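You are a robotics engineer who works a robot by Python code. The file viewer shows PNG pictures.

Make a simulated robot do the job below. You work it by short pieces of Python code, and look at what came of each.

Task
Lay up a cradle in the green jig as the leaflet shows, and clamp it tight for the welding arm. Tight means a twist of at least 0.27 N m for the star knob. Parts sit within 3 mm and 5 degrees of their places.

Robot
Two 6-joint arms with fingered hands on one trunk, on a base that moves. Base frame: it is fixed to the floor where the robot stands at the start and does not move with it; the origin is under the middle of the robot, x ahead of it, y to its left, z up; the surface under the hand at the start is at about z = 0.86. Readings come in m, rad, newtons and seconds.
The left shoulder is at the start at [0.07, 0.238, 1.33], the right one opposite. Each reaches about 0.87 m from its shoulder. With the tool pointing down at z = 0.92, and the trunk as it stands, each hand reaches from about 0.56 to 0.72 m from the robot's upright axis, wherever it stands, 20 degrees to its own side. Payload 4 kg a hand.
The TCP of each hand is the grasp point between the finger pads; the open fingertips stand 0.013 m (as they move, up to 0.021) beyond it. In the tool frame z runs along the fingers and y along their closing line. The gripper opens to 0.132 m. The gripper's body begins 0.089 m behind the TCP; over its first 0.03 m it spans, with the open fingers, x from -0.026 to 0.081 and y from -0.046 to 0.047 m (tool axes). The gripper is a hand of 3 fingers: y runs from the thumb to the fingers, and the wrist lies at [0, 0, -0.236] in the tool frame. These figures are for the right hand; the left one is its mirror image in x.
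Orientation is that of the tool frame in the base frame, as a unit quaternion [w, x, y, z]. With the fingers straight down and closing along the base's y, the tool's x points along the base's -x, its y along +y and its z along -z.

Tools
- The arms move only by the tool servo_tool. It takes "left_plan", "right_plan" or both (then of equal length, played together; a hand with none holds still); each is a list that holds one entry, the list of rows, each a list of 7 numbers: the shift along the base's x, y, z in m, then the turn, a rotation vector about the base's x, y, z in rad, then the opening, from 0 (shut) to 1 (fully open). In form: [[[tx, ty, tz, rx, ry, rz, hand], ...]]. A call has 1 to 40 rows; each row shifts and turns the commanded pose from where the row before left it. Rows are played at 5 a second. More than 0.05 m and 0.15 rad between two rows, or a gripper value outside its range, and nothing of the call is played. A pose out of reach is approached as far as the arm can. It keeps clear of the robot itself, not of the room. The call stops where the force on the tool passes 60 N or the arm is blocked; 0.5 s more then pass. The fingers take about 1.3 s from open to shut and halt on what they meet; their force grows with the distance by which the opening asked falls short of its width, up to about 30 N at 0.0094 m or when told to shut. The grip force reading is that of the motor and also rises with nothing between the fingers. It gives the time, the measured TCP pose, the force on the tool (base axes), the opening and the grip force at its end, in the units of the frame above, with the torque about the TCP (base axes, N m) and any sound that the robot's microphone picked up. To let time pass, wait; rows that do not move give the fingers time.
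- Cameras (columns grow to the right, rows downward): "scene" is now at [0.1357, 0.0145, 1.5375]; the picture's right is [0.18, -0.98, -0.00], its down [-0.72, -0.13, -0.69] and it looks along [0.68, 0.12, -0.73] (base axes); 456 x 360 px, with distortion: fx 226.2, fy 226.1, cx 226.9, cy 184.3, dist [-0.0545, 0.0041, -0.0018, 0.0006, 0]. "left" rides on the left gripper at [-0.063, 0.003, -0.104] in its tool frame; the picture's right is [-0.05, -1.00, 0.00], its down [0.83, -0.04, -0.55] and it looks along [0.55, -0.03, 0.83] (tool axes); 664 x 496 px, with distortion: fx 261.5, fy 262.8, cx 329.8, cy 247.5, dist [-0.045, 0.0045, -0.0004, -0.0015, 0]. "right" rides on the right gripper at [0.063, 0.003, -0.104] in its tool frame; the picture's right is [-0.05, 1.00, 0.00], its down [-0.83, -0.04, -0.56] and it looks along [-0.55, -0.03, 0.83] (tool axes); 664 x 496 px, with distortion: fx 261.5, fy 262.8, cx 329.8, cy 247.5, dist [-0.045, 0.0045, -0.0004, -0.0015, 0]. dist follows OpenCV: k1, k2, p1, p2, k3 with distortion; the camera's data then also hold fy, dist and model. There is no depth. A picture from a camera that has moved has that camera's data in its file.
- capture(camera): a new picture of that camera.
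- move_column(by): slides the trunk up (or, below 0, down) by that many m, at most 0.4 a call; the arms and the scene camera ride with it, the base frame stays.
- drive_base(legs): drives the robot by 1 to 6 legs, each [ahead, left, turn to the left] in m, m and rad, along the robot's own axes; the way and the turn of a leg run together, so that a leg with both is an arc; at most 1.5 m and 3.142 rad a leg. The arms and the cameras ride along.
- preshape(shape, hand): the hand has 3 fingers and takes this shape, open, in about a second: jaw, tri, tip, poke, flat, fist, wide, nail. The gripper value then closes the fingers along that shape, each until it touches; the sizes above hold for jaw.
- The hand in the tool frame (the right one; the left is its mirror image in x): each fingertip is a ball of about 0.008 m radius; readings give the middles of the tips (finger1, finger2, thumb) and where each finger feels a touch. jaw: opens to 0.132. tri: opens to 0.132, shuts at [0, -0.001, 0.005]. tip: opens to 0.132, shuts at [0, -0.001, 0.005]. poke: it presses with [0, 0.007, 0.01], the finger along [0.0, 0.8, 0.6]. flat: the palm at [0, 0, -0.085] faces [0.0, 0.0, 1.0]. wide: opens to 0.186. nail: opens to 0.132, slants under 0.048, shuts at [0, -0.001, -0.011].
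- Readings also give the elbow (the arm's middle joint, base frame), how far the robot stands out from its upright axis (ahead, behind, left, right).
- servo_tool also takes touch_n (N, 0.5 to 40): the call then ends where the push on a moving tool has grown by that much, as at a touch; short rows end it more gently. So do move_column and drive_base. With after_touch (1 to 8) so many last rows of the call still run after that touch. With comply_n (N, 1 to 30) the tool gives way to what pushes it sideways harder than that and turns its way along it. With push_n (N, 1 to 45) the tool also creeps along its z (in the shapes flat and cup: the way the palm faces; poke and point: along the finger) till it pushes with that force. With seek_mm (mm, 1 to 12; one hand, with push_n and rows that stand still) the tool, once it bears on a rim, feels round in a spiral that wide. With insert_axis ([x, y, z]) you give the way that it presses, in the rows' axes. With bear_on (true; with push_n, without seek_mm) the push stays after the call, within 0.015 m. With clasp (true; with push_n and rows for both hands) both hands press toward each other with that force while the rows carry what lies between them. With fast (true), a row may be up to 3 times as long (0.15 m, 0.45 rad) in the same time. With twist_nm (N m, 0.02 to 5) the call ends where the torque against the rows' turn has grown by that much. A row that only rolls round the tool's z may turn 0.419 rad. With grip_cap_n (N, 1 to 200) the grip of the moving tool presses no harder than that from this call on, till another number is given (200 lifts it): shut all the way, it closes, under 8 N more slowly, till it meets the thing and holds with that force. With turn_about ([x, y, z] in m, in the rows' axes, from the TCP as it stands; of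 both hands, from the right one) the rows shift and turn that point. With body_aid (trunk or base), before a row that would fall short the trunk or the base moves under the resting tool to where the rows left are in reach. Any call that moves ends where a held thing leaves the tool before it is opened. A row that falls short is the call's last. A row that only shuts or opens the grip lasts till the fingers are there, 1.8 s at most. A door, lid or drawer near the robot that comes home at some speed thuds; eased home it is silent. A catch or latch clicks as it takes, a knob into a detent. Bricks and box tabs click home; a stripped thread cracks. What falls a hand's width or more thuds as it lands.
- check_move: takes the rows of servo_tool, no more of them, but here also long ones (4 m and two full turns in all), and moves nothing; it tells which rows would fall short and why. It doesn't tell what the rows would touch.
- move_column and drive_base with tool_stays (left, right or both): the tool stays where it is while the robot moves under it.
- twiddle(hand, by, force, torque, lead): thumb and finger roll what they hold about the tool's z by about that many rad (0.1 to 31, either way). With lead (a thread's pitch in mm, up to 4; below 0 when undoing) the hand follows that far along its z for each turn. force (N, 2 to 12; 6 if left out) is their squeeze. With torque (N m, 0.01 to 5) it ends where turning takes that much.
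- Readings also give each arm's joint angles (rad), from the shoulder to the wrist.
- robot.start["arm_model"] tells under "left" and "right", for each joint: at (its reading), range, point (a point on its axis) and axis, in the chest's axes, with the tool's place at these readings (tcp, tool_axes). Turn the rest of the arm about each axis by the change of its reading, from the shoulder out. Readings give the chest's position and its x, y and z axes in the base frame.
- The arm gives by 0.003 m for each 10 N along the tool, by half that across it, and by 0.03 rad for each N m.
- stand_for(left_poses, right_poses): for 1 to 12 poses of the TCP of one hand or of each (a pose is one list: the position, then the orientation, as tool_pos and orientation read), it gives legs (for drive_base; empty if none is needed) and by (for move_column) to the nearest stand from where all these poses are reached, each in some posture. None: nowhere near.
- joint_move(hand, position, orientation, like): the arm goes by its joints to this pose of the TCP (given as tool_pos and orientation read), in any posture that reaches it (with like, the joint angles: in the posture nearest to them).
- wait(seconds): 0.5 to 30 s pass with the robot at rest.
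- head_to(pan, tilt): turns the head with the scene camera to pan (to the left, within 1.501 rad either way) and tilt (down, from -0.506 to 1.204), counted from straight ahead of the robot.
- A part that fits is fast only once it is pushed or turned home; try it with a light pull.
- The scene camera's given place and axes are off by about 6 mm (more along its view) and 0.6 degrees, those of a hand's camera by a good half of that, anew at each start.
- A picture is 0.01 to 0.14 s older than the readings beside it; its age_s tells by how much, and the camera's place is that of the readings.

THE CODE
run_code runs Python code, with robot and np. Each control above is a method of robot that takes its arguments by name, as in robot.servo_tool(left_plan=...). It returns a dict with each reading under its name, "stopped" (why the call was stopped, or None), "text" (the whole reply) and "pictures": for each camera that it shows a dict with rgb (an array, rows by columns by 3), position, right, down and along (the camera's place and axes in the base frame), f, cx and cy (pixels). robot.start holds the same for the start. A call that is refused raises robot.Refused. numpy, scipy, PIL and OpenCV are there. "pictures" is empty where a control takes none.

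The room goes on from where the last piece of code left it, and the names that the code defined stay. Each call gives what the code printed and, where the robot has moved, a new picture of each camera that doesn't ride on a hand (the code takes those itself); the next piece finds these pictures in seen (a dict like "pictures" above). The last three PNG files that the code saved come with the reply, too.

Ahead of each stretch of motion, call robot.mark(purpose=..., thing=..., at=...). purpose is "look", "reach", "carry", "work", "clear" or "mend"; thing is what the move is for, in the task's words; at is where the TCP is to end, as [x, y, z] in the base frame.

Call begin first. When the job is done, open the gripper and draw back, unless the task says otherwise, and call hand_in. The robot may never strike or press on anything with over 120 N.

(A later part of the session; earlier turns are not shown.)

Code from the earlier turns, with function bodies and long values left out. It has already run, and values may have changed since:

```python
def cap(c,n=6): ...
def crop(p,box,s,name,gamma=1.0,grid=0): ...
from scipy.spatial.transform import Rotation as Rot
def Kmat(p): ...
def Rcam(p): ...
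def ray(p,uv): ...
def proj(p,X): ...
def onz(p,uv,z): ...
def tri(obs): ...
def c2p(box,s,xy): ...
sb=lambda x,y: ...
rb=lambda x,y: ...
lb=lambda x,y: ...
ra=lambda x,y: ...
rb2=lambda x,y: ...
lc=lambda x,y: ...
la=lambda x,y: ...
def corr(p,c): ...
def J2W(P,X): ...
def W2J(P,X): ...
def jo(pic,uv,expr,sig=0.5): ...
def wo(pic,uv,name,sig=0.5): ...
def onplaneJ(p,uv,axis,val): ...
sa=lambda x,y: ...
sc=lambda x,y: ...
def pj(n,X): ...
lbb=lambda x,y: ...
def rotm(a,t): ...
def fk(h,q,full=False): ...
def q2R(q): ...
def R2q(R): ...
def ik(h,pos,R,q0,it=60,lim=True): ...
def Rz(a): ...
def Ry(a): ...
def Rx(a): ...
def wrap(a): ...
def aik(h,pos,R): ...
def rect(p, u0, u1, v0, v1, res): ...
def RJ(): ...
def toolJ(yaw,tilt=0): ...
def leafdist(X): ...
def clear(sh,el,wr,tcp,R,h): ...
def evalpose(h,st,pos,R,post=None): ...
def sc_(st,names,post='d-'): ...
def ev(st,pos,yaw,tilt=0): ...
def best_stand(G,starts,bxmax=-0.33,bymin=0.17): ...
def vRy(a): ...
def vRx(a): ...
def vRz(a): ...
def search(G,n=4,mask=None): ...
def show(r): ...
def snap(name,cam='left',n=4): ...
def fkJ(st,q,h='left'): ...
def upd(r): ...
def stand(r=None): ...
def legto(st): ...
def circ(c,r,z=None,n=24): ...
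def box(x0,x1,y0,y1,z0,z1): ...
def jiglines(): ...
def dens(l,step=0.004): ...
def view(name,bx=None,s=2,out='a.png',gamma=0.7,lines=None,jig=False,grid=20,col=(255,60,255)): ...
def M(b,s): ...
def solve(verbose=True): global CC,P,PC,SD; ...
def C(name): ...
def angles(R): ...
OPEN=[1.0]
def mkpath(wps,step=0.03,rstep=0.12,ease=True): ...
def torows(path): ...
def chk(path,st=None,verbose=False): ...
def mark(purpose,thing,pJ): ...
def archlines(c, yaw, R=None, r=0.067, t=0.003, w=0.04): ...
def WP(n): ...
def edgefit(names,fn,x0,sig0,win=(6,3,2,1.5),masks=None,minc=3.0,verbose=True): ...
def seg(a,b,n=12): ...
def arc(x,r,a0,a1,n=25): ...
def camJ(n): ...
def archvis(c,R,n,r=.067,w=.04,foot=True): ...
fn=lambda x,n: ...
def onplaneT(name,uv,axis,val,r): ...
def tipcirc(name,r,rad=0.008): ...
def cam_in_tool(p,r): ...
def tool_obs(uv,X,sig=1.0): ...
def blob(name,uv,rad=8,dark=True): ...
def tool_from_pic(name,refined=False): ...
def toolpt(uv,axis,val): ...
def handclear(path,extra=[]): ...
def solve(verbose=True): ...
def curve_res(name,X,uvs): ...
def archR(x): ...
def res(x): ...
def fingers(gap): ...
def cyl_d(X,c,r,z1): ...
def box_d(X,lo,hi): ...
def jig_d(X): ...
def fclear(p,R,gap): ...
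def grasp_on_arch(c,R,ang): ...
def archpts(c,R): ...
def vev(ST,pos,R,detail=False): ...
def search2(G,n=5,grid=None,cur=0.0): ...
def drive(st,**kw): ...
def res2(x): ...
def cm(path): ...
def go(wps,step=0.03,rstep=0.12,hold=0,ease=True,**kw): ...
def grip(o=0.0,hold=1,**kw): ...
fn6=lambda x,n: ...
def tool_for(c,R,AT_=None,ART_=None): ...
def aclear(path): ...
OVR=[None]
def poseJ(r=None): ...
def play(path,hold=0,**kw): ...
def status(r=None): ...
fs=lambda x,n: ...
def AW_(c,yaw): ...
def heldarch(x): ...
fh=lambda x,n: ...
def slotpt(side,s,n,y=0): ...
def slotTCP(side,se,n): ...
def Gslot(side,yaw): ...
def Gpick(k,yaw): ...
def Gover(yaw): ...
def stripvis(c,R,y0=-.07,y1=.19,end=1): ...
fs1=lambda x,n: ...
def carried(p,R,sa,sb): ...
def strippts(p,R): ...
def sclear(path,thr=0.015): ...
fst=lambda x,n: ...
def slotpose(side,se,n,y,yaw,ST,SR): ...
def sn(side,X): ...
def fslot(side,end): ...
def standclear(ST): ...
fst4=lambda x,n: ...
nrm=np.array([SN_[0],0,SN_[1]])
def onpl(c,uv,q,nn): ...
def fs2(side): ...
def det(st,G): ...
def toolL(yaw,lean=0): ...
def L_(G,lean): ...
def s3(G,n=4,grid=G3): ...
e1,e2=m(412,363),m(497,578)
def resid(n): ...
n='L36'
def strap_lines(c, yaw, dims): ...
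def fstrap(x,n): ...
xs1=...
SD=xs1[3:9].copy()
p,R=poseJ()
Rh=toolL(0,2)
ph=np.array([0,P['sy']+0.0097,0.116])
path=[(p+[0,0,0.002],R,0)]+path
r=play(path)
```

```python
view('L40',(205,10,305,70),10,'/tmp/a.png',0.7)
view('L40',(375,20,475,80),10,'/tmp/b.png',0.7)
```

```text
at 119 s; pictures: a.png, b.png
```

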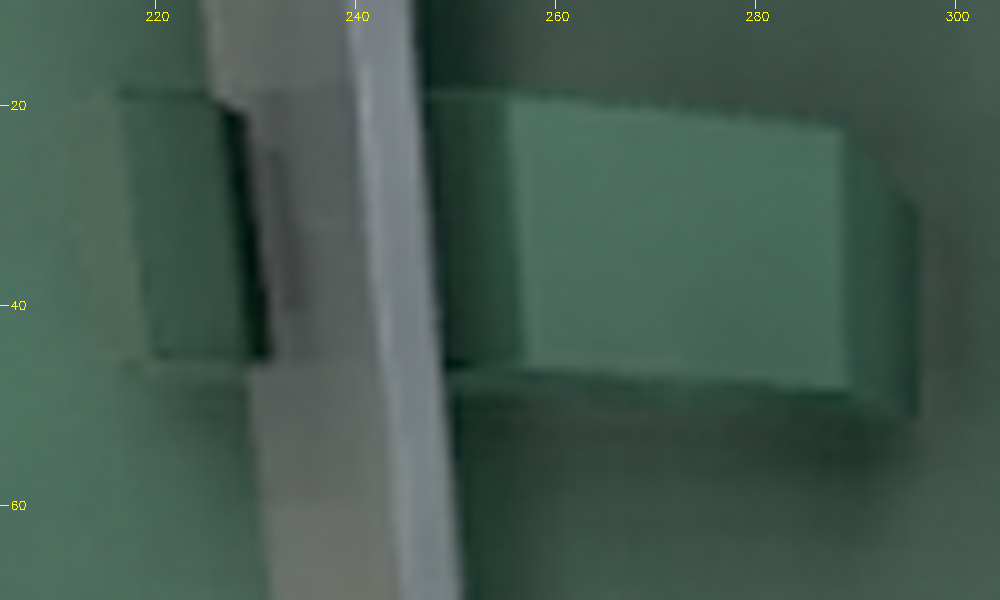

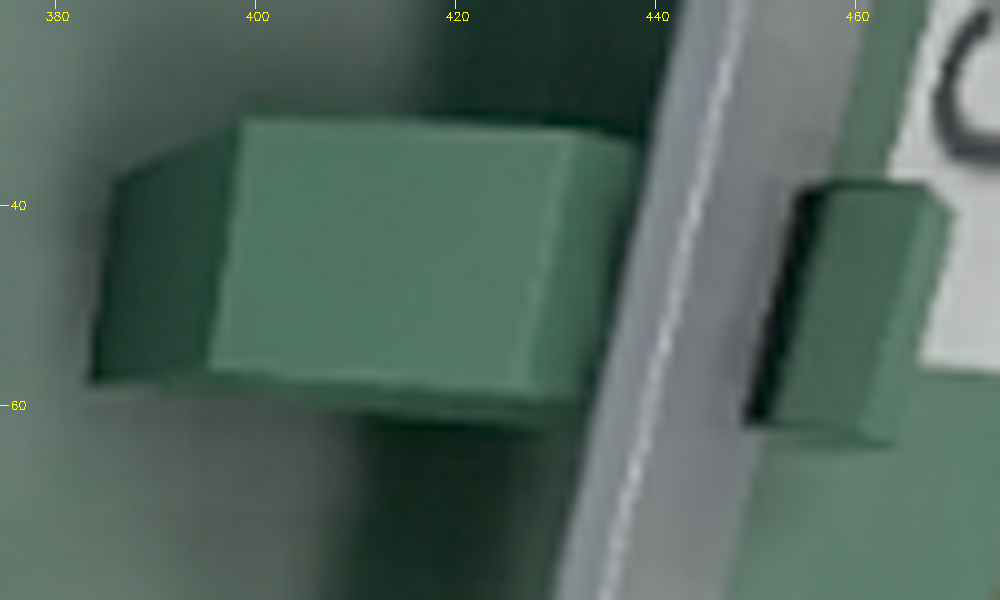

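```python
n='L40'; m=M((205,10),10)
jo(n,m(843,128),'qx0,qy-qt,qz0',0.6); jo(n,m(848,388),'qx0,qy+qt,qz0',0.6); jo(n,m(505,95),'qx2,qy-qt,qz2',0.7); jo(n,m(525,365),'qx2,qy+qt,qz2',0.7); jo(n,m(918,415),'qx0,qy+qt,0',0.8)
m=M((375,20),10)
jo(n,m(241,118),'-qx0,qy-qt,qz0',0.6); jo(n,m(208,370),'-qx0,qy+qt,qz0',0.6); jo(n,m(570,132),'-qx2,qy-qt,qz2',0.7); jo(n,m(520,398),'-qx2,qy+qt,qz2',0.7); jo(n,m(88,383),'-qx0,qy+qt,0',0.7); jo(n,m(112,180),'-qx0,qy-qt,0',0.7)
m=M((235,75),6)
jo(n,m(638.5,207),'0,ny,hz',0.4); jo(n,m(645,234),'0,ny,nz',0.5); jo(n,m(618,714),'0,sy,sz',0.7)
solve(False); resid(n)
def strap6(c,R,dims=None):
    a,b,w,r1,r2,d=SD if dims is None else dims
    return [np.array(c)+l@R.T for l in strap_lines([0,0,0],0,(a,b,w,r1,r2,d))]
def Rstrap(yaw,pitch,roll): return Rz(yaw)@Ry(pitch)@Rot.from_rotvec([roll,0,0]).as_matrix()
def f6(x,n): return strap6(x[:3],Rstrap(*x[3:6]))
x6=edgefit([n],f6,[0,P['sy'],0.074,np.radians(133),0,0],[.0007,.0007,.004,.05,.08,.05],win=(6,3,1.5,1),masks={n:[(250,186,337,262),(330,208,404,270),(325,184,348,202)]})
print(np.degrees(x6[3:]))
view(n,(235,75,435,275),6,'/tmp/a.png',0.7,lines=f6(x6,n)+[circ([0,P['ny'],P['hz']],.009),circ([0,P['ny'],P['nz']-.002],.003),circ([0,P['sy'],P['sz']],.004)])
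```

```text
[('qx0,qy-qt,qz0', [-0.2, 0.4]), ('qx0,qy+qt,qz0', [-0.2, -0.0]), ('qx2,qy-qt,qz2', [0.2, 0.1]), ('qx2,qy+qt,qz2', [0.1, -0.1]), ('qx0,qy+qt,0', [0.1, 0.2]), ('-qx0,qy-qt,qz0', [0.4, 0.1]), ('-qx0,qy+qt,qz0', [-0.1, -0.3]), ('-qx2,qy-qt,qz2', [0.4, 0.4]), ('-qx2,qy+qt,qz2', [0.2, -0.7]), ('-qx0,qy+qt,0', [-0.1, -0.1]), ('-qx0,qy-qt,0', [0.2, -0.1]), ('0,ny,hz', [-0.1, 0.5]), ('0,ny,nz', [-0.2, -0.1]), ('0,sy,sz', [-0.3, -0.7])]
L40 [  2.8 136.4 118.5] [ 0.23 -0.16  1.47]
Traceback (most recent call last):
  File "code28", line 11, in edgefit
    U=pts(x,n); N=[]
  File "code28", line 7, in pts
    def pts(x,n): return [proj(cams[n],J2W(P,l)) for l in fn(x,n)]
                                                          ~~^^^^^
  File "code110", line 12, in f6
    def f6(x,n): return strap6(x[:3],Rstrap(*x[3:6]))
                        ~~~~~~^^^^^^^^^^^^^^^^^^^^^^^
  File "code110", line 9, in strap6
    a,b,w,r1,r2,d=SD if dims is None else dims
    ^^^^^^^^^^^^^
ValueError: too many values to unpack (expected 6)
at 119 s; pictures: none, as the robot has not moved
```

```python
STRAP=xs1[3:9].copy()
def strap6(c,R,dims=None):
    return [np.array(c)+l@R.T for l in strap_lines([0,0,0],0,STRAP if dims is None else dims)]
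x6=edgefit([n],f6,[0,P['sy'],0.074,np.radians(133),0,0],[.0007,.0007,.004,.05,.08,.05],win=(6,3,1.5,1),masks={n:[(250,186,337,262),(330,208,404,270),(325,184,348,202)]})
print(np.degrees(x6[3:]))
view(n,(235,75,435,275),6,'/tmp/a.png',0.7,lines=f6(x6,n)+[circ([0,P['ny'],P['hz']],.009),circ([0,P['ny'],P['nz']-.002],.003),circ([0,P['sy'],P['sz']],.004)])
```

```text
fit [-0.      0.1276  0.081   2.3279  0.1048  0.0355] ± [0.0001 0.0001 0.0006 0.0025 0.0099 0.0236] n [93] med res px 0.14
[133.3786   6.0057   2.0326]
at 119 s; pictures: a.png
```

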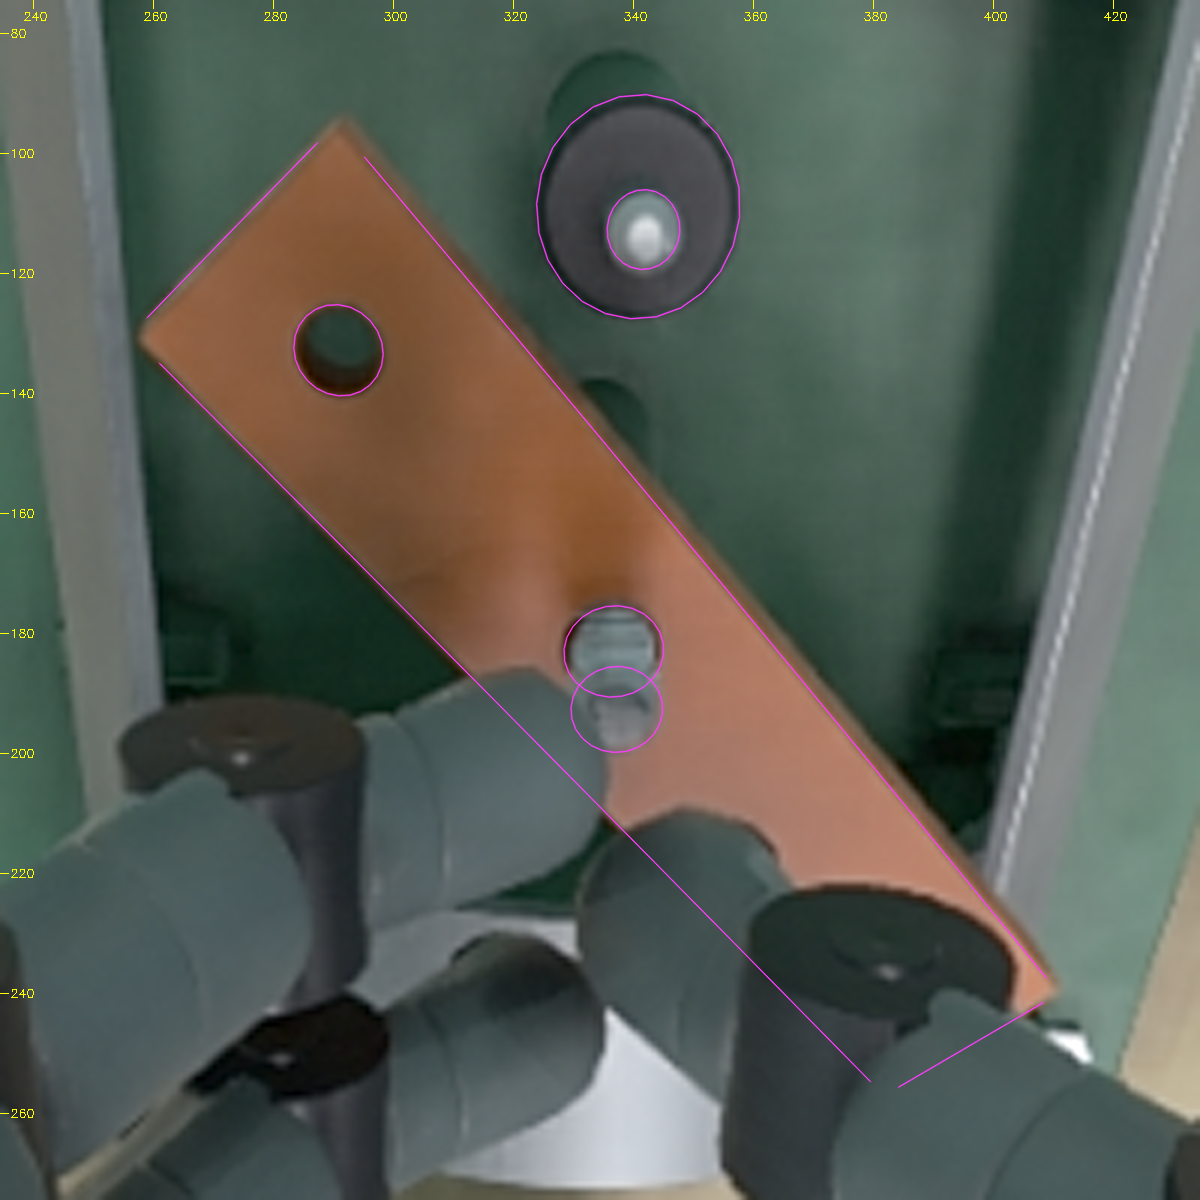

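```python
yawm=np.degrees(x6[3])-90
Rm=toolL(yawm,-5); cmid=np.array([0,P['sy'],0.0748]); pm=cmid-Rm[:,2]*0.0043
OVR[0]=tool_from_pic('L40',True)
path=mkpath([(np.array([0,0.131,0.113]),toolL(yawm*0.6,-2),0.22),(pm-Rm[:,2]*0.026,Rm,0.31),(pm,Rm,0.31)],0.012,0.16)
chk(path,verbose=True); handclear(path); print(cm(path))
for p,R,o in path: print(np.round(p,3),round(o,2),fclear(p,R,o*0.132))
mark('mend','orange strap',pm)
r=play(path)
snap('L41'); view('L41',None,2,'/tmp/a.png',0.8,jig=True,lines=f6(x6,n))
```

```text
[0.002 0.136 0.118] 0.24 0.107 [-0.55  0.35 -0.    2.27  0.3  -1.71  1.62]
[0.002 0.134 0.116] 0.24 0.108 [-0.55  0.34 -0.    2.27  0.29 -1.69  1.74]
[0.001 0.132 0.115] 0.24 0.11 [-0.57  0.33 -0.    2.27  0.27 -1.66  1.88]
[-0.     0.131  0.112] 0.24 0.114 [-0.58  0.31 -0.    2.27  0.24 -1.64  2.01]
[-0.001  0.13   0.108] 0.24 0.12 [-0.59  0.27 -0.    2.27  0.19 -1.61  2.13]
[-0.002  0.13   0.104] 0.25 0.125 [-0.6   0.23 -0.    2.26  0.14 -1.58  2.24]
[-0.001  0.129  0.093] 0.29 0.122 [-0.6   0.22 -0.    2.23  0.13 -1.55  2.23]
[-0.001  0.128  0.084] 0.32 0.12 [-0.59  0.21 -0.    2.2   0.12 -1.52  2.22]
[-0.     0.128  0.079] 0.33 0.119 [-0.59  0.21 -0.    2.18  0.12 -1.51  2.21]
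rows 9 min margin 0.24 at 3 min clearance 0.107 max dq 0.14
hand-leaflet clearance 0.096 at 7
True
[0.002 0.136 0.118] 0.03 {'stud': 13.3}
[0.002 0.134 0.116] 0.09 {'stud': 12.7}
[0.001 0.132 0.115] 0.16 {'stud': 13.3}
[-0.     0.131  0.112] 0.23 {'stud': 15.3}
[-0.001  0.13   0.108] 0.27 {'stud': 16.0}
[-0.002  0.13   0.104] 0.31 {'stud': 17.3}
[-0.001  0.129  0.093] 0.31 {'stud': 16.5, 'pin': 17.8}
[-0.001  0.128  0.084] 0.31 {'stud': 16.5, 'pin': 13.6, 'saddle': 15.0}
[-0.     0.128  0.079] 0.31 {'stud': 16.5, 'pin': 11.1, 'saddle': 12.8}
t 120.7 stop None | J [ -2.3 127.4  77.7] ang [43.27  3.19 -3.57] | F_J [1.3 0.1 1. ] T_J [-0.03  0.01 -0.01] | gap 0.04 grip 0.1 | dz 0.159 {}
at 121 s; pictures: scene, a.png
```

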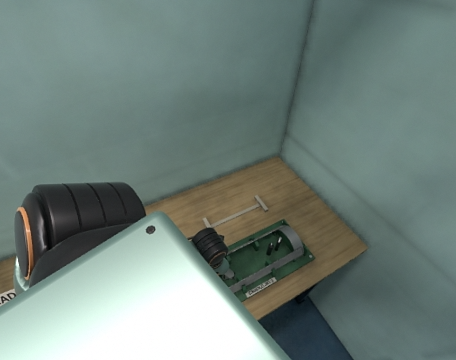

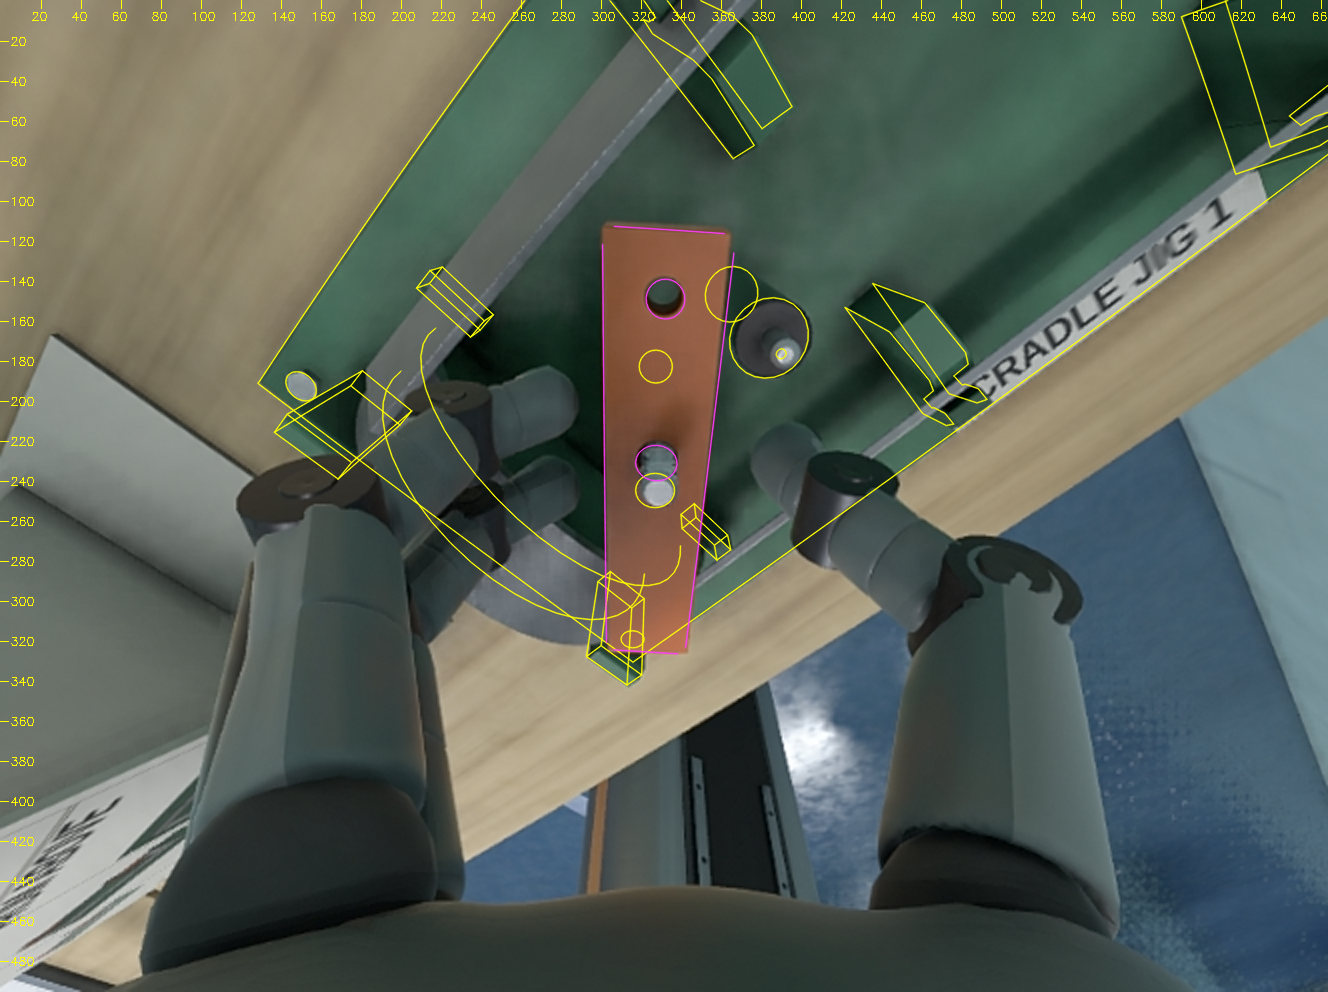

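```python
view('L41',(290,100,420,335),5,'/tmp/a.png',0.7)
view('L41',(330,10,500,215),6,'/tmp/b.png',0.6)
view('L41',(120,160,240,260),8,'/tmp/c.png',0.7)
```

```text
at 121 s; pictures: a.png, b.png, c.png
```

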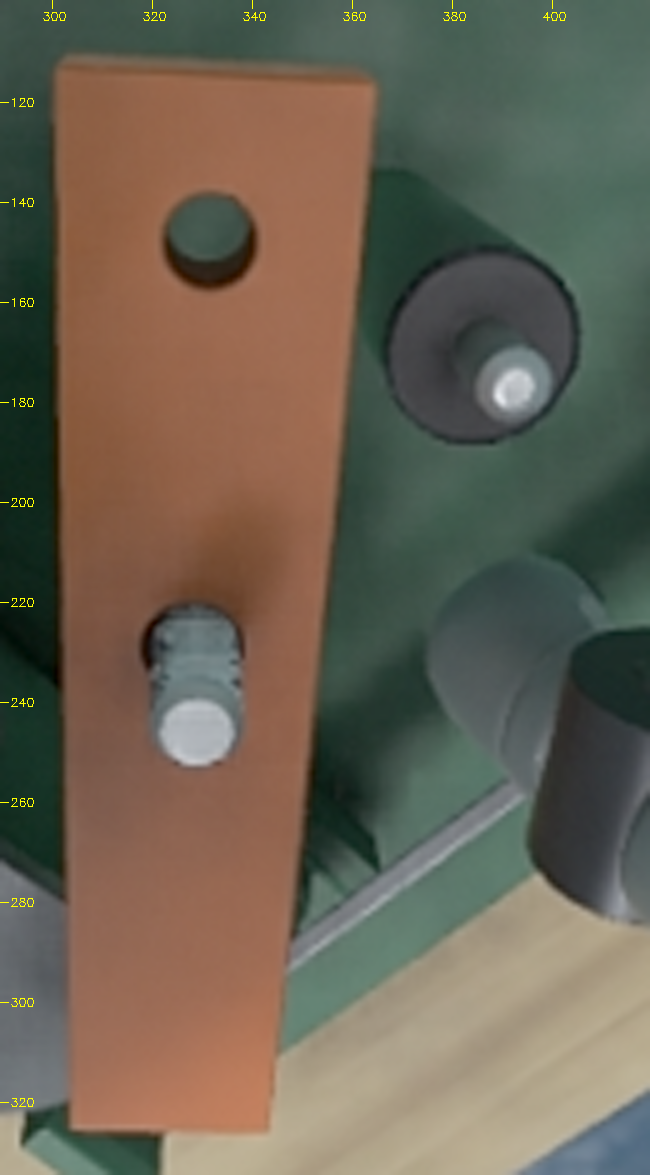

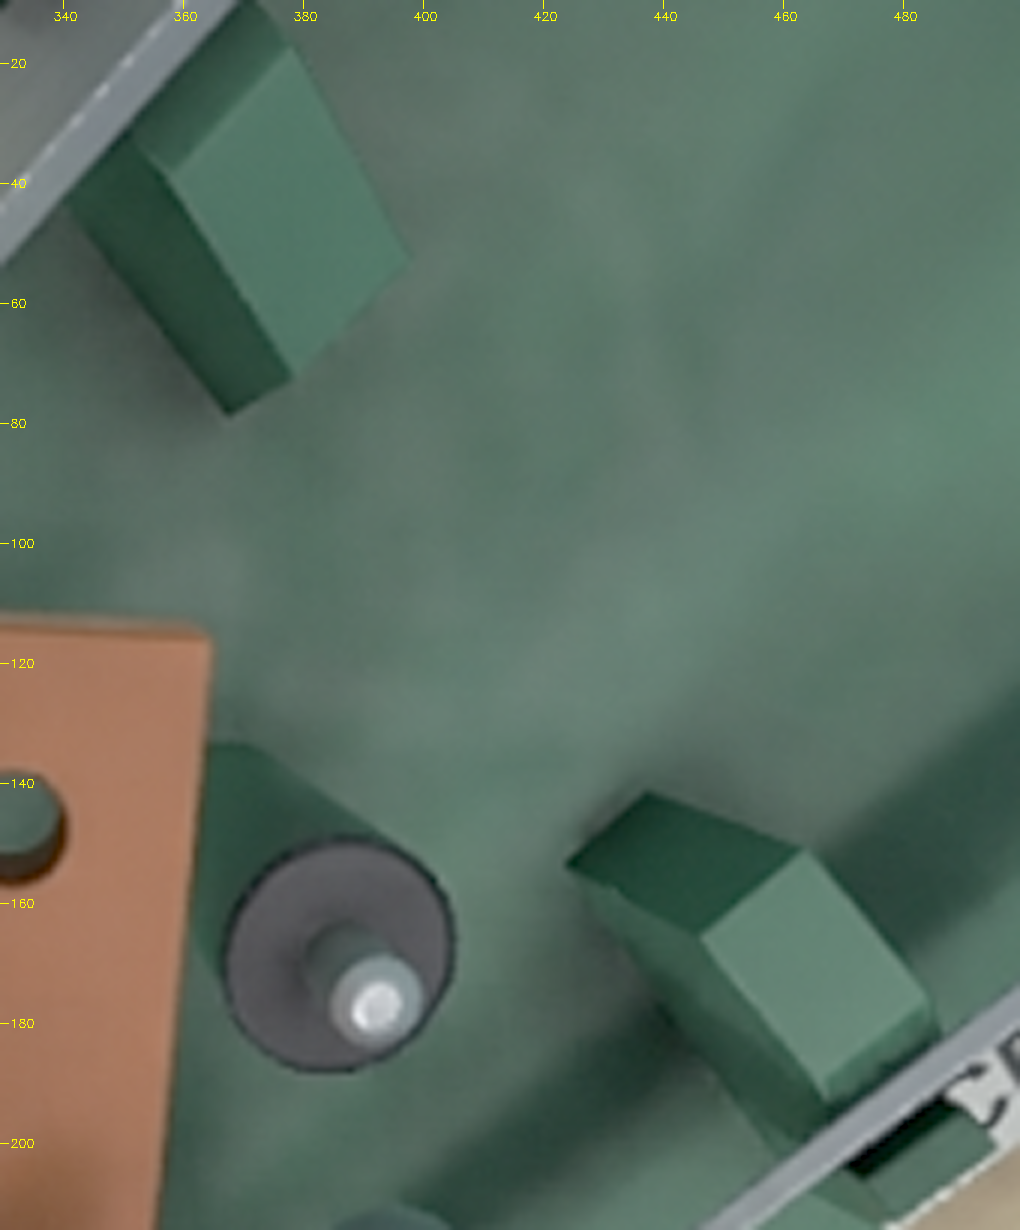

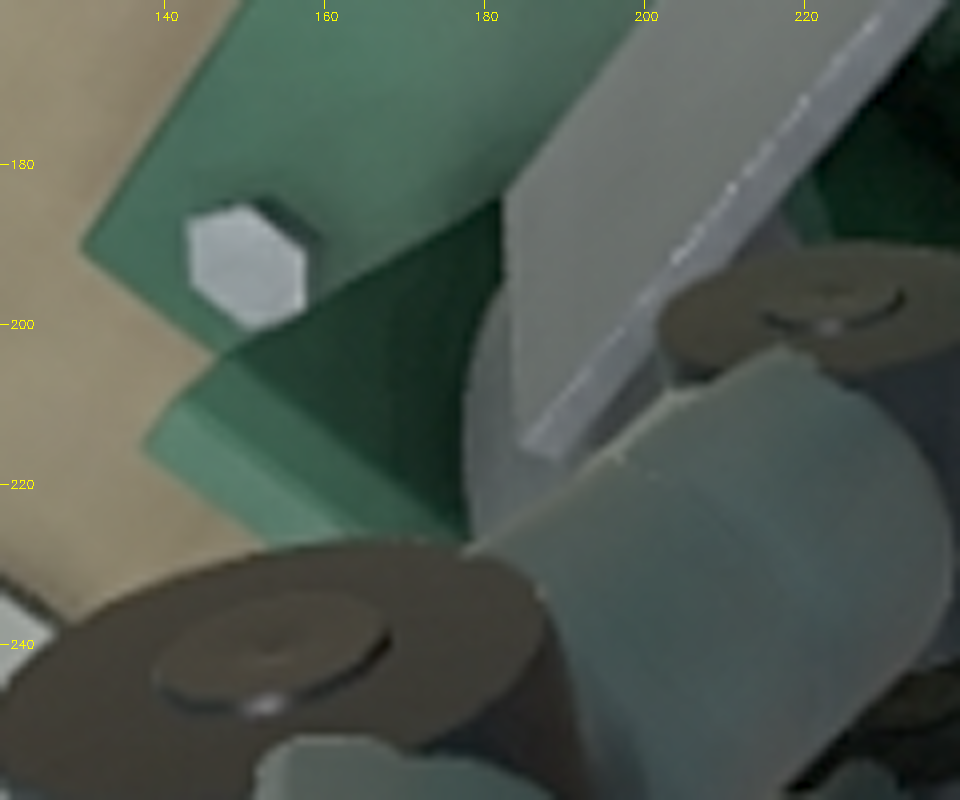

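```python
n='L41'; m=M((330,10),6)
jo(n,m(413,258),'qx0,qy-qt,qz0',0.6); jo(n,m(295,377),'qx0,qy+qt,qz0',0.6); jo(n,m(290,45),'qx2,qy-qt,qz2',0.7); jo(n,m(167,172),'qx2,qy+qt,qz2',0.7); jo(n,m(229,418),'qx0,qy+qt,0',0.6)
jo(n,m(806,848),'-qx0,qy-qt,qz0',0.6); jo(n,m(699,935),'-qx0,qy+qt,qz0',0.6); jo(n,m(927,997),'-qx2,qy-qt,qz2',0.7); jo(n,m(826,1090),'-qx2,qy+qt,qz2',0.7); jo(n,m(563,864),'-qx0,qy+qt,0',0.6); jo(n,m(646,789),'-qx0,qy-qt,0',0.6)
jo(n,m(338.5,954),'0,ny,hz',0.4); jo(n,m(378,1006),'0,ny,nz',0.4)
jo(n,M((290,100),5)(196,731),'0,sy,sz',0.4)
m=M((120,160),8)
jo(n,m(80,250),'px,py,0',0.8); jo(n,m(247,266),'bx,by,bz',0.5); jo(n,m(140,447),'x1,o1,oh',0.7)
solve(False); resid(n)
print('far strip end',np.round(onpl(C(n),m(522,443),slotpt(1,0,0.0038),nrm)*1000,1), np.round(tri([C('L41'),C('L35')],[m(522,443),e2]),4) if False else '')
x6=edgefit([n],f6,x6,[.0007,.0007,.004,.05,.08,.05],win=(4,2,1.5,1),masks={n:[(315,228,342,256)]}); print(np.degrees(x6[3:]))
pt,Rt=tool_from_pic(n,True)
print('hole in tool',np.round(Rt.T@(x6[:3]-pt)*1000,1),'strap axes in tool',np.round(Rt.T@Rstrap(*x6[3:]),3))
print({k:round(P[k],4) for k in ('sy','sz','ny','nz','hz')})
```

```text
[('qx0,qy-qt,qz0', [-0.6, 0.1]), ('qx0,qy+qt,qz0', [-0.0, -0.3]), ('qx2,qy-qt,qz2', [-0.0, -0.7]), ('qx2,qy+qt,qz2', [0.2, 0.4]), ('qx0,qy+qt,0', [-0.1, -0.5]), ('-qx0,qy-qt,qz0', [0.1, 0.2]), ('-qx0,qy+qt,qz0', [0.1, 0.3]), ('-qx2,qy-qt,qz2', [0.3, 0.5]), ('-qx2,qy+qt,qz2', [-1.0, -1.0]), ('-qx0,qy+qt,0', [0.1, -0.2]), ('-qx0,qy-qt,0', [0.2, 0.4]), ('0,ny,hz', [0.1, 0.8]), ('0,ny,nz', [-0.1, -0.4]), ('0,sy,sz', [0.1, -0.2]), ('px,py,0', [-0.5, 0.4]), ('bx,by,bz', [0.2, -0.1]), ('x1,o1,oh', [0.2, 0.4])]
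L41 [ -1.8 127.9  78.1] [43.43  3.26 -3.5 ]
far strip end [ 53.5 190.7  48.5] 
fit [0.0003 0.1283 0.0782 2.3387 0.072  0.0252] ± [0.0001 0.0001 0.0002 0.0009 0.0031 0.0174] n [133] med res px 0.2
[133.9966   4.1229   1.441 ]
hole in tool [-1.2  1.8  0. ] strap axes in tool [[ 1.    -0.011 -0.011]
 [-0.011 -1.     0.024]
 [-0.012 -0.024 -1.   ]]
{'sy': np.float64(0.1279), 'sz': np.float64(0.0935), 'ny': np.float64(0.092), 'nz': np.float64(0.0806), 'hz': np.float64(0.0673)}
at 121 s; pictures: none, as the robot has not moved
```

```python
p,R=poseJ(); p2=p+R[:,1]*0.0023
mark('mend','orange strap',p2)
r=play([(p2,R,0.28),(p2,R,0.0)],hold=2,grip_cap_n=26)
print(r['left_fingertips'])
snap('L42'); view('L42',(200,70,480,340),4,'/tmp/a.png',0.8)
```

```text
t 122.6 stop None | J [ -1.2 129.3  78.6] ang [43.28  3.19 -3.57] | F_J [-0.  -0.4 -0.3] T_J [-0.01 -0.03  0.01] | gap 0.0204 grip 26.3 | dz 0.159 {'left_touch': [[-0.0114, 0.0118, 0.0044], [0.0108, 0.0117, 0.0049], [0.0006, -0.0123, 0.0022]]}
[[-0.0116, 0.0166, 0.005], [0.0123, 0.0174, 0.0048], [-0.0001, -0.0179, 0.0033]]
at 123 s; pictures: scene, a.png
```

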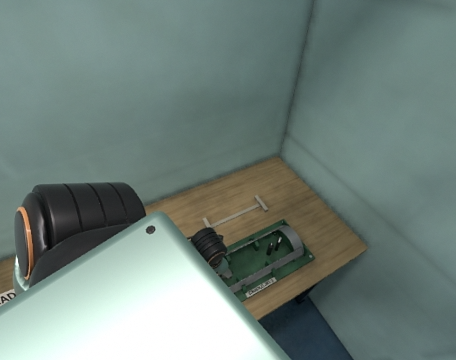

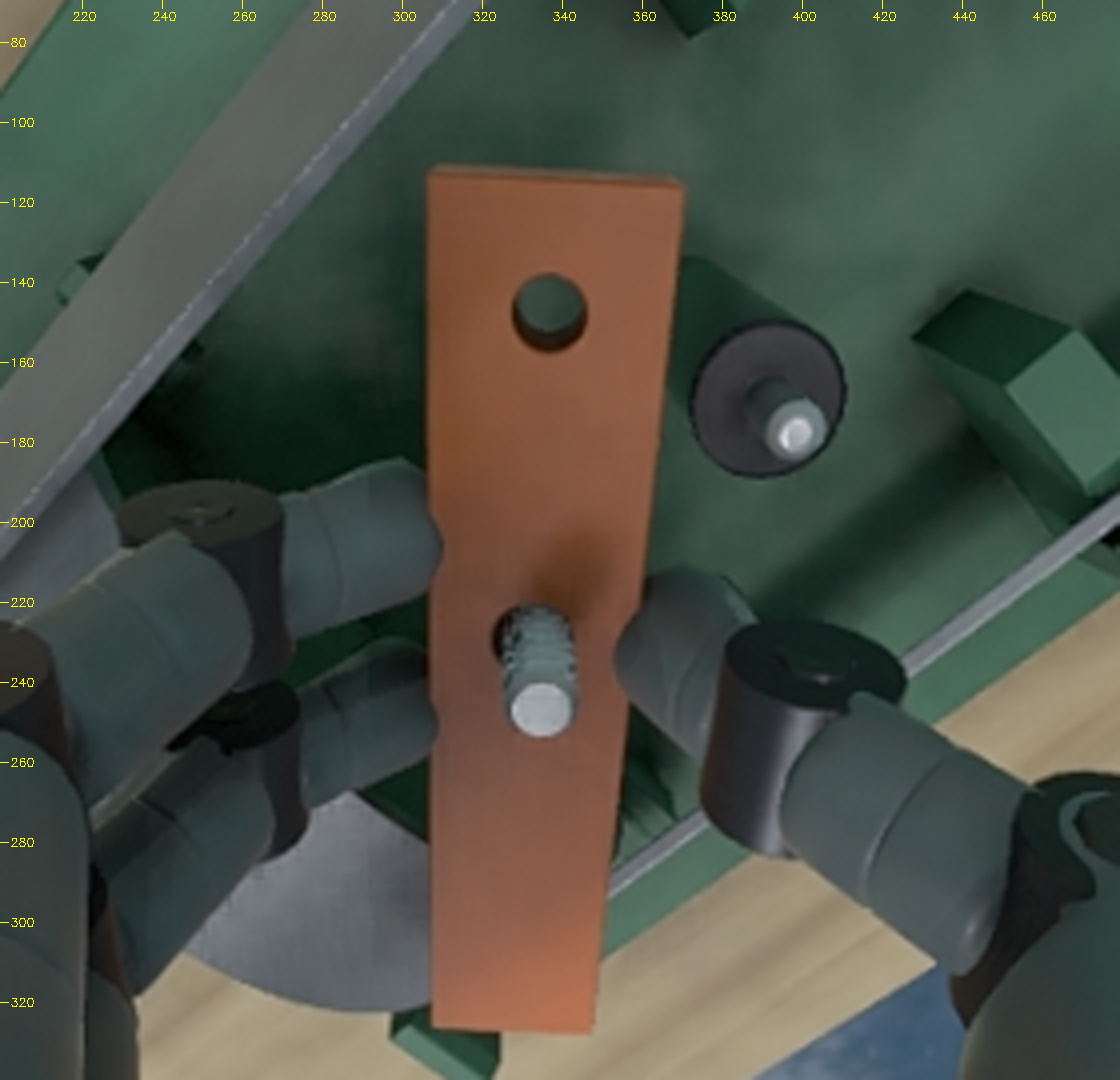

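```python
def strap_in_tool(n,x0,masks=None,sig=[.002,.002,.003,.03,.04,.02]):
    x=edgefit([n],f6,x0,sig,win=(5,2.5,1.5,1),masks={n:masks or []})
    pt,Rt=tool_from_pic(n,True); t=Rt.T@(x[:3]-pt); S=Rt.T@Rstrap(*x[3:])
    print('hole in tool',np.round(t*1000,2),'rot',np.round(np.degrees(Rot.from_matrix(S@np.diag([1,-1,-1])).as_rotvec()),2)); return x,t,S
MK=[(290,182,313,262),(351,210,380,258)]
x6,tS,RS=strap_in_tool('L42',[x6[0],x6[1],x6[2],x6[3],x6[4],0.0],MK+[(322,226,346,256)])
def tool_for(c,Rs,t=None,S=None):
    t=tS if t is None else t; S=RS if S is None else S
    Rt=Rs@S.T; return np.array(c)-Rt@t,Rt
# the roll of the strap in the fingers is poorly seen: keep the tool's own roll
e=Rot.from_matrix(RS@np.diag([1,-1,-1])).as_rotvec(); e[0]=0; RS=Rot.from_rotvec(e).as_matrix()@np.diag([1,-1,-1])
p,R=poseJ(); c0=p+R@tS; Rs0=R@RS; cm0=c0-Rs0[:,2]*0.005; print(np.round(cm0*1000,1))
yaw0=np.arctan2(Rs0[1,0],Rs0[0,0]); print(np.degrees(yaw0))
def at(dz,yaw): return tool_for(cm0+[0,0,0.005+dz],Rz(yaw))
dz=0.0935-0.0782
W=[at(0.001,yaw0)+(0,),at(dz*0.5,yaw0)+(0,),at(dz,yaw0-0.12)+(0,),at(dz,np.radians(90.0))+(0,)]
path=[W[0]]+mkpath(W[1:],0.004,0.14)[1:]
path=[W[0],at(0.004,yaw0)+(0,),at(0.008,yaw0-0.02)+(0,),at(0.012,yaw0-0.08)+(0,),at(dz,yaw0-0.18)+(0,)]+[at(dz,y)+(0,) for y in np.linspace(yaw0-0.18,np.pi/2,6)[1:]]
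chk(path); print(cm(path)); print([(np.round(p*1000,1),angles(R)) for p,R,_ in (path[0],path[-1])])
mark('mend','orange strap',path[-1][0])
r=play(path,touch_n=10)
snap('L43'); view('L43',(200,20,480,340),4,'/tmp/a.png',0.8,jig=True)
```

```text
fit [0.0009 0.1293 0.0792 2.3397 0.065  0.0304] ± [0.0001 0.0001 0.0003 0.0009 0.0033 0.0184] n [101] med res px 0.16
hole in tool [-1.43 -0.47 -0.7 ] rot [ 1.72  1.16 -0.79]
[ -0.4 127.7  74.4]
134.02068411171612
rows 10 min margin 0.304 at 4 min clearance 0.107 max dq 0.12
True
[(array([ -1. , 129.1,  79.7]), array([43.24,  0.8 , -0.84])), (array([  0.1, 129.2,  94. ]), array([-0.79, -0.01, -1.16]))]
t 125.0 stop None | J [  0.8 129.3  93.4] ang [-0.72  0.45 -1.38] | F_J [-1.3  0.3 -2.3] T_J [-0.01  0.    0.03] | gap 0.0204 grip 26.1 | dz 0.159 {'left_touch': [[-0.0119, 0.0119, 0.0051], [0.0116, 0.012, 0.0053], [-0.0006, -0.0118, 0.0029]]}
at 125 s; pictures: scene, a.png
```

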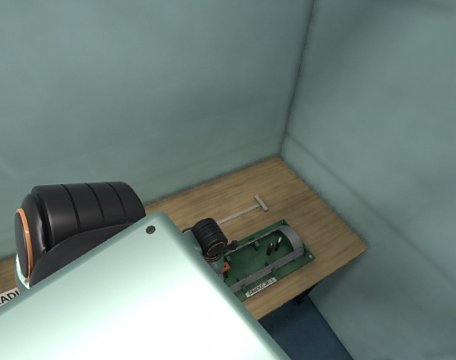

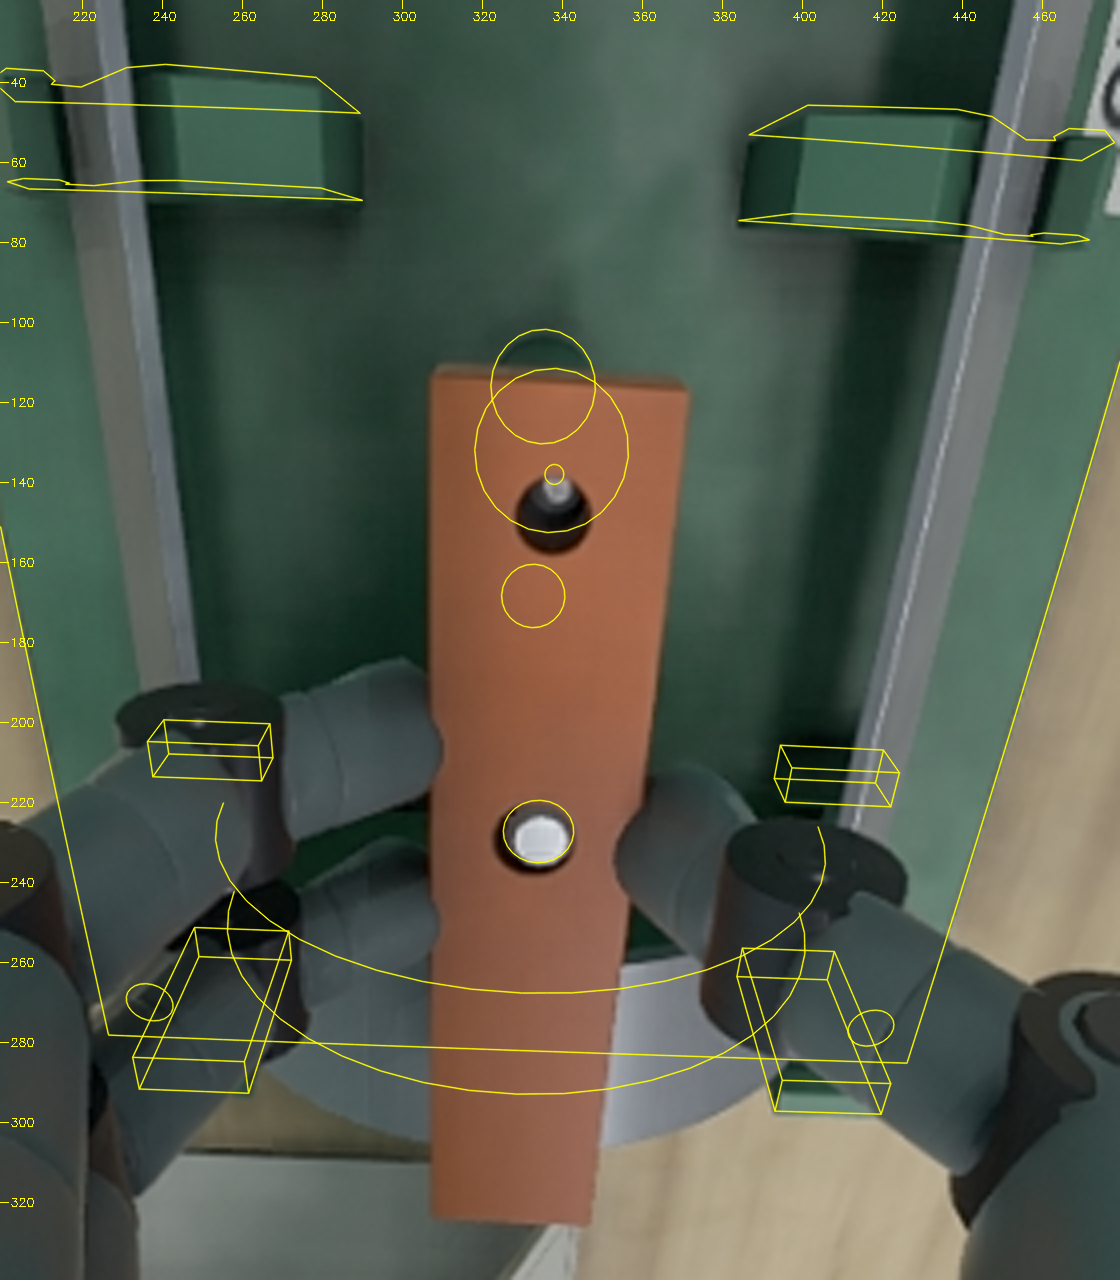

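```python
p,R=poseJ(); 
path=[(p+[-0.0003,0,-d],R,0) for d in (0.003,0.006,0.009,0.012,0.0145,0.0165,0.018,0.0195)]
mark('carry','orange strap',p+[0,0,-0.0165])
r=play(path,touch_n=5)
snap('L44'); view('L44',(200,20,480,340),4,'/tmp/a.png',0.8)
```

```text
t 127.3 stop stopped in row 8 (left hand): the force on the tool changed by as much as was asked; the commanded pose now lies on the row's line, as far along as the tool got | J [  0.7 129.   78.2] ang [-0.56  0.38 -1.29] | F_J [-0.2  1.   1.8] T_J [-0.01 -0.01  0.  ] | gap 0.0204 grip 25.8 | dz 0.159 {'left_touch': [[-0.0118, 0.0119, 0.0051], [0.0112, 0.0124, 0.005], [0.0007, -0.0116, 0.0037]]}
at 127 s; pictures: scene, a.png
```

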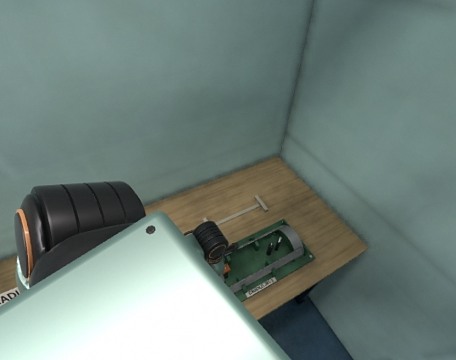

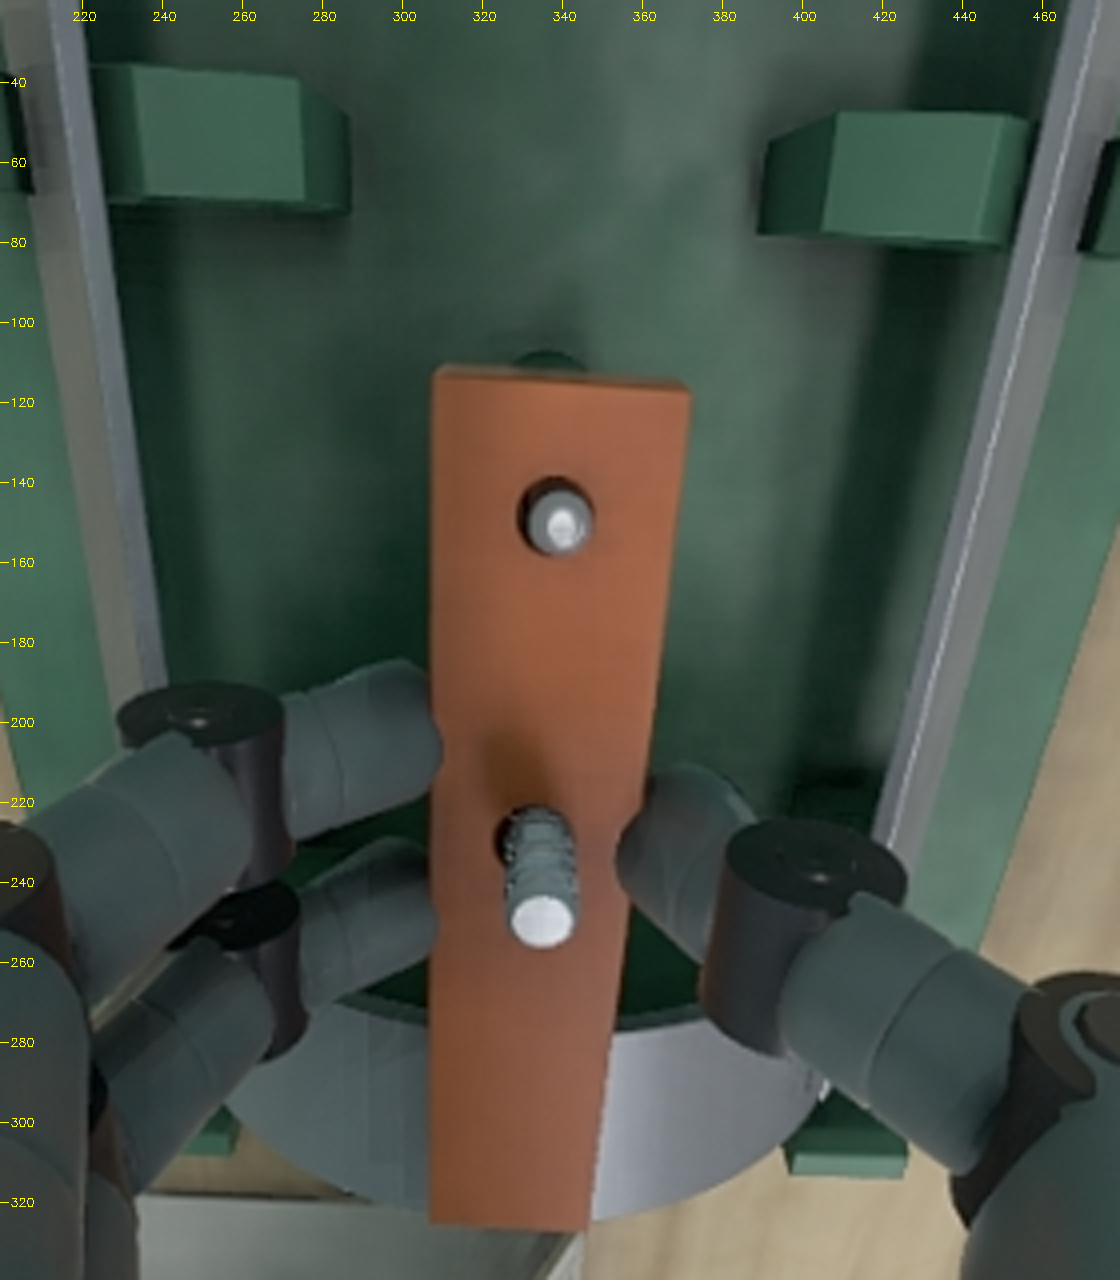

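```python
for k in ('g1','g2','k1','k2'): print(k,np.round(WP(k)*1000,1),[np.round(proj(C(n),J2W(P,WP(k)))[0],1) for n in ('L40','L44')])
view('L40',(0,270,130,420),7,'/tmp/a.png',0.7,lines=[circ(WP(k),.004) for k in ('g1','g2','k1','k2')])
def toolG(yaw,lean=0,roll=0):
    """roll>0: thumb side lower"""
    R=toolL(yaw,lean); return Rot.from_rotvec(-R[:,0]*np.radians(roll)).as_matrix()@R
Rt=toolG(0,0,2.5); print((Rt@np.array([0,-.022,0]))[2])
u2=WP('g1')-WP('g2'); u2[2]=0; u2/=np.linalg.norm(u2); yaw2=np.degrees(np.arctan2(u2[1],u2[0]))-90; g2=WP('g1')+0.0097*u2; print(yaw2,g2)
p,R=poseJ()
W=[(p+[0,0,0.04],R,0.3),(np.array([0.06,0.135,0.125]),toolJ(-3),0.3),(np.array([0.15,0.15,0.09]),toolJ(-8),0.3),(np.array([0.25,0.24,0.045]),toolJ(-12),0.3),(np.array([0.325,0.35,0.036]),toolJ(-16),0.3),(np.array([g2[0]-0.004,g2[1]-0.01,0.034]),toolG(yaw2,0,2.5),0.3)]
OPEN[0]=0.3; path=mkpath(W,0.04,0.13); OPEN[0]=0
chk(path,verbose=True); handclear(path); print(cm(path))
```

```text
g1 [381.3 463.2  -3. ] [array([ 79.1, 356. ]), array([ 59.5, 394.7])]
g2 [368.8 429.1  -2.8] [array([ 75.6, 343.6]), array([ 55. , 382.4])]
k1 [372.4 319.4   9.8] [array([ 20.1, 298. ]), array([ -9.1, 337.7])]
k2 [383.6 587.   10.2] [array([107.2, 401.2]), array([ 91. , 441.1])]
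-0.0009596265220373919
-20.126523095818428 [ 0.3847  0.4723 -0.003 ]
[0.001 0.129 0.094] 0.31 0.108 [-0.56  0.29 -0.    2.21  0.24 -1.61  1.5 ]
[0.007 0.13  0.119] 0.24 0.103 [-0.56  0.39 -0.    2.28  0.32 -1.66  1.57]
[0.046 0.134 0.123] 0.27 0.081 [-0.57  0.66 -0.    2.24  0.54 -1.56  1.68]
[0.082 0.139 0.116] 0.32 0.079 [-0.6   0.86 -0.    2.17  0.69 -1.4   1.71]
[0.118 0.145 0.102] 0.28 0.078 [-0.64  0.99 -0.    2.07  0.79 -1.25  1.66]
[0.153 0.153 0.089] 0.2 0.075 [-0.66  1.07 -0.    1.96  0.87 -1.13  1.57]
[0.18  0.177 0.076] 0.08 0.072 [-0.77  1.19 -0.    1.89  0.95 -0.95  1.54]
[0.208 0.202 0.064] 0.01 0.069 [-0.86  1.26 -0.    1.8   1.04 -0.8   1.46]
[0.235 0.227 0.052] -0.01 0.073 [-0.91  1.28 -0.    1.7   1.13 -0.7   1.33]
[0.26  0.255 0.044] -0.04 0.084 [-0.98  1.31 -0.    1.61  1.26 -0.6   1.18]
[0.282 0.287 0.041] -0.1 0.101 [-1.09  1.37 -0.    1.53  1.45 -0.48  1.  ]
[0.304 0.319 0.039] -0.09 0.119 [-1.14  1.36 -0.    1.43  1.66 -0.43  0.74]
[0.325 0.351 0.036] -0.04 0.134 [-1.12  1.31 -0.    1.32  1.84 -0.45  0.47]
[0.343 0.386 0.035] 0.01 0.141 [-1.13  1.27 -0.    1.22  2.   -0.45  0.22]
[0.36  0.421 0.035] 0.06 0.145 [-1.09  1.2  -0.    1.1   2.12 -0.5  -0.01]
[0.374 0.448 0.034] 0.11 0.145 [-1.04  1.15 -0.    0.97  2.18 -0.55 -0.18]
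[0.381 0.462 0.034] 0.15 0.144 [-1.    1.12 -0.    0.9   2.19 -0.59 -0.27]
rows 17 min margin -0.097 at 10 min clearance 0.069 max dq 0.28
hand-leaflet clearance 0.051 at 7
True
at 127 s; pictures: scene, a.png
```

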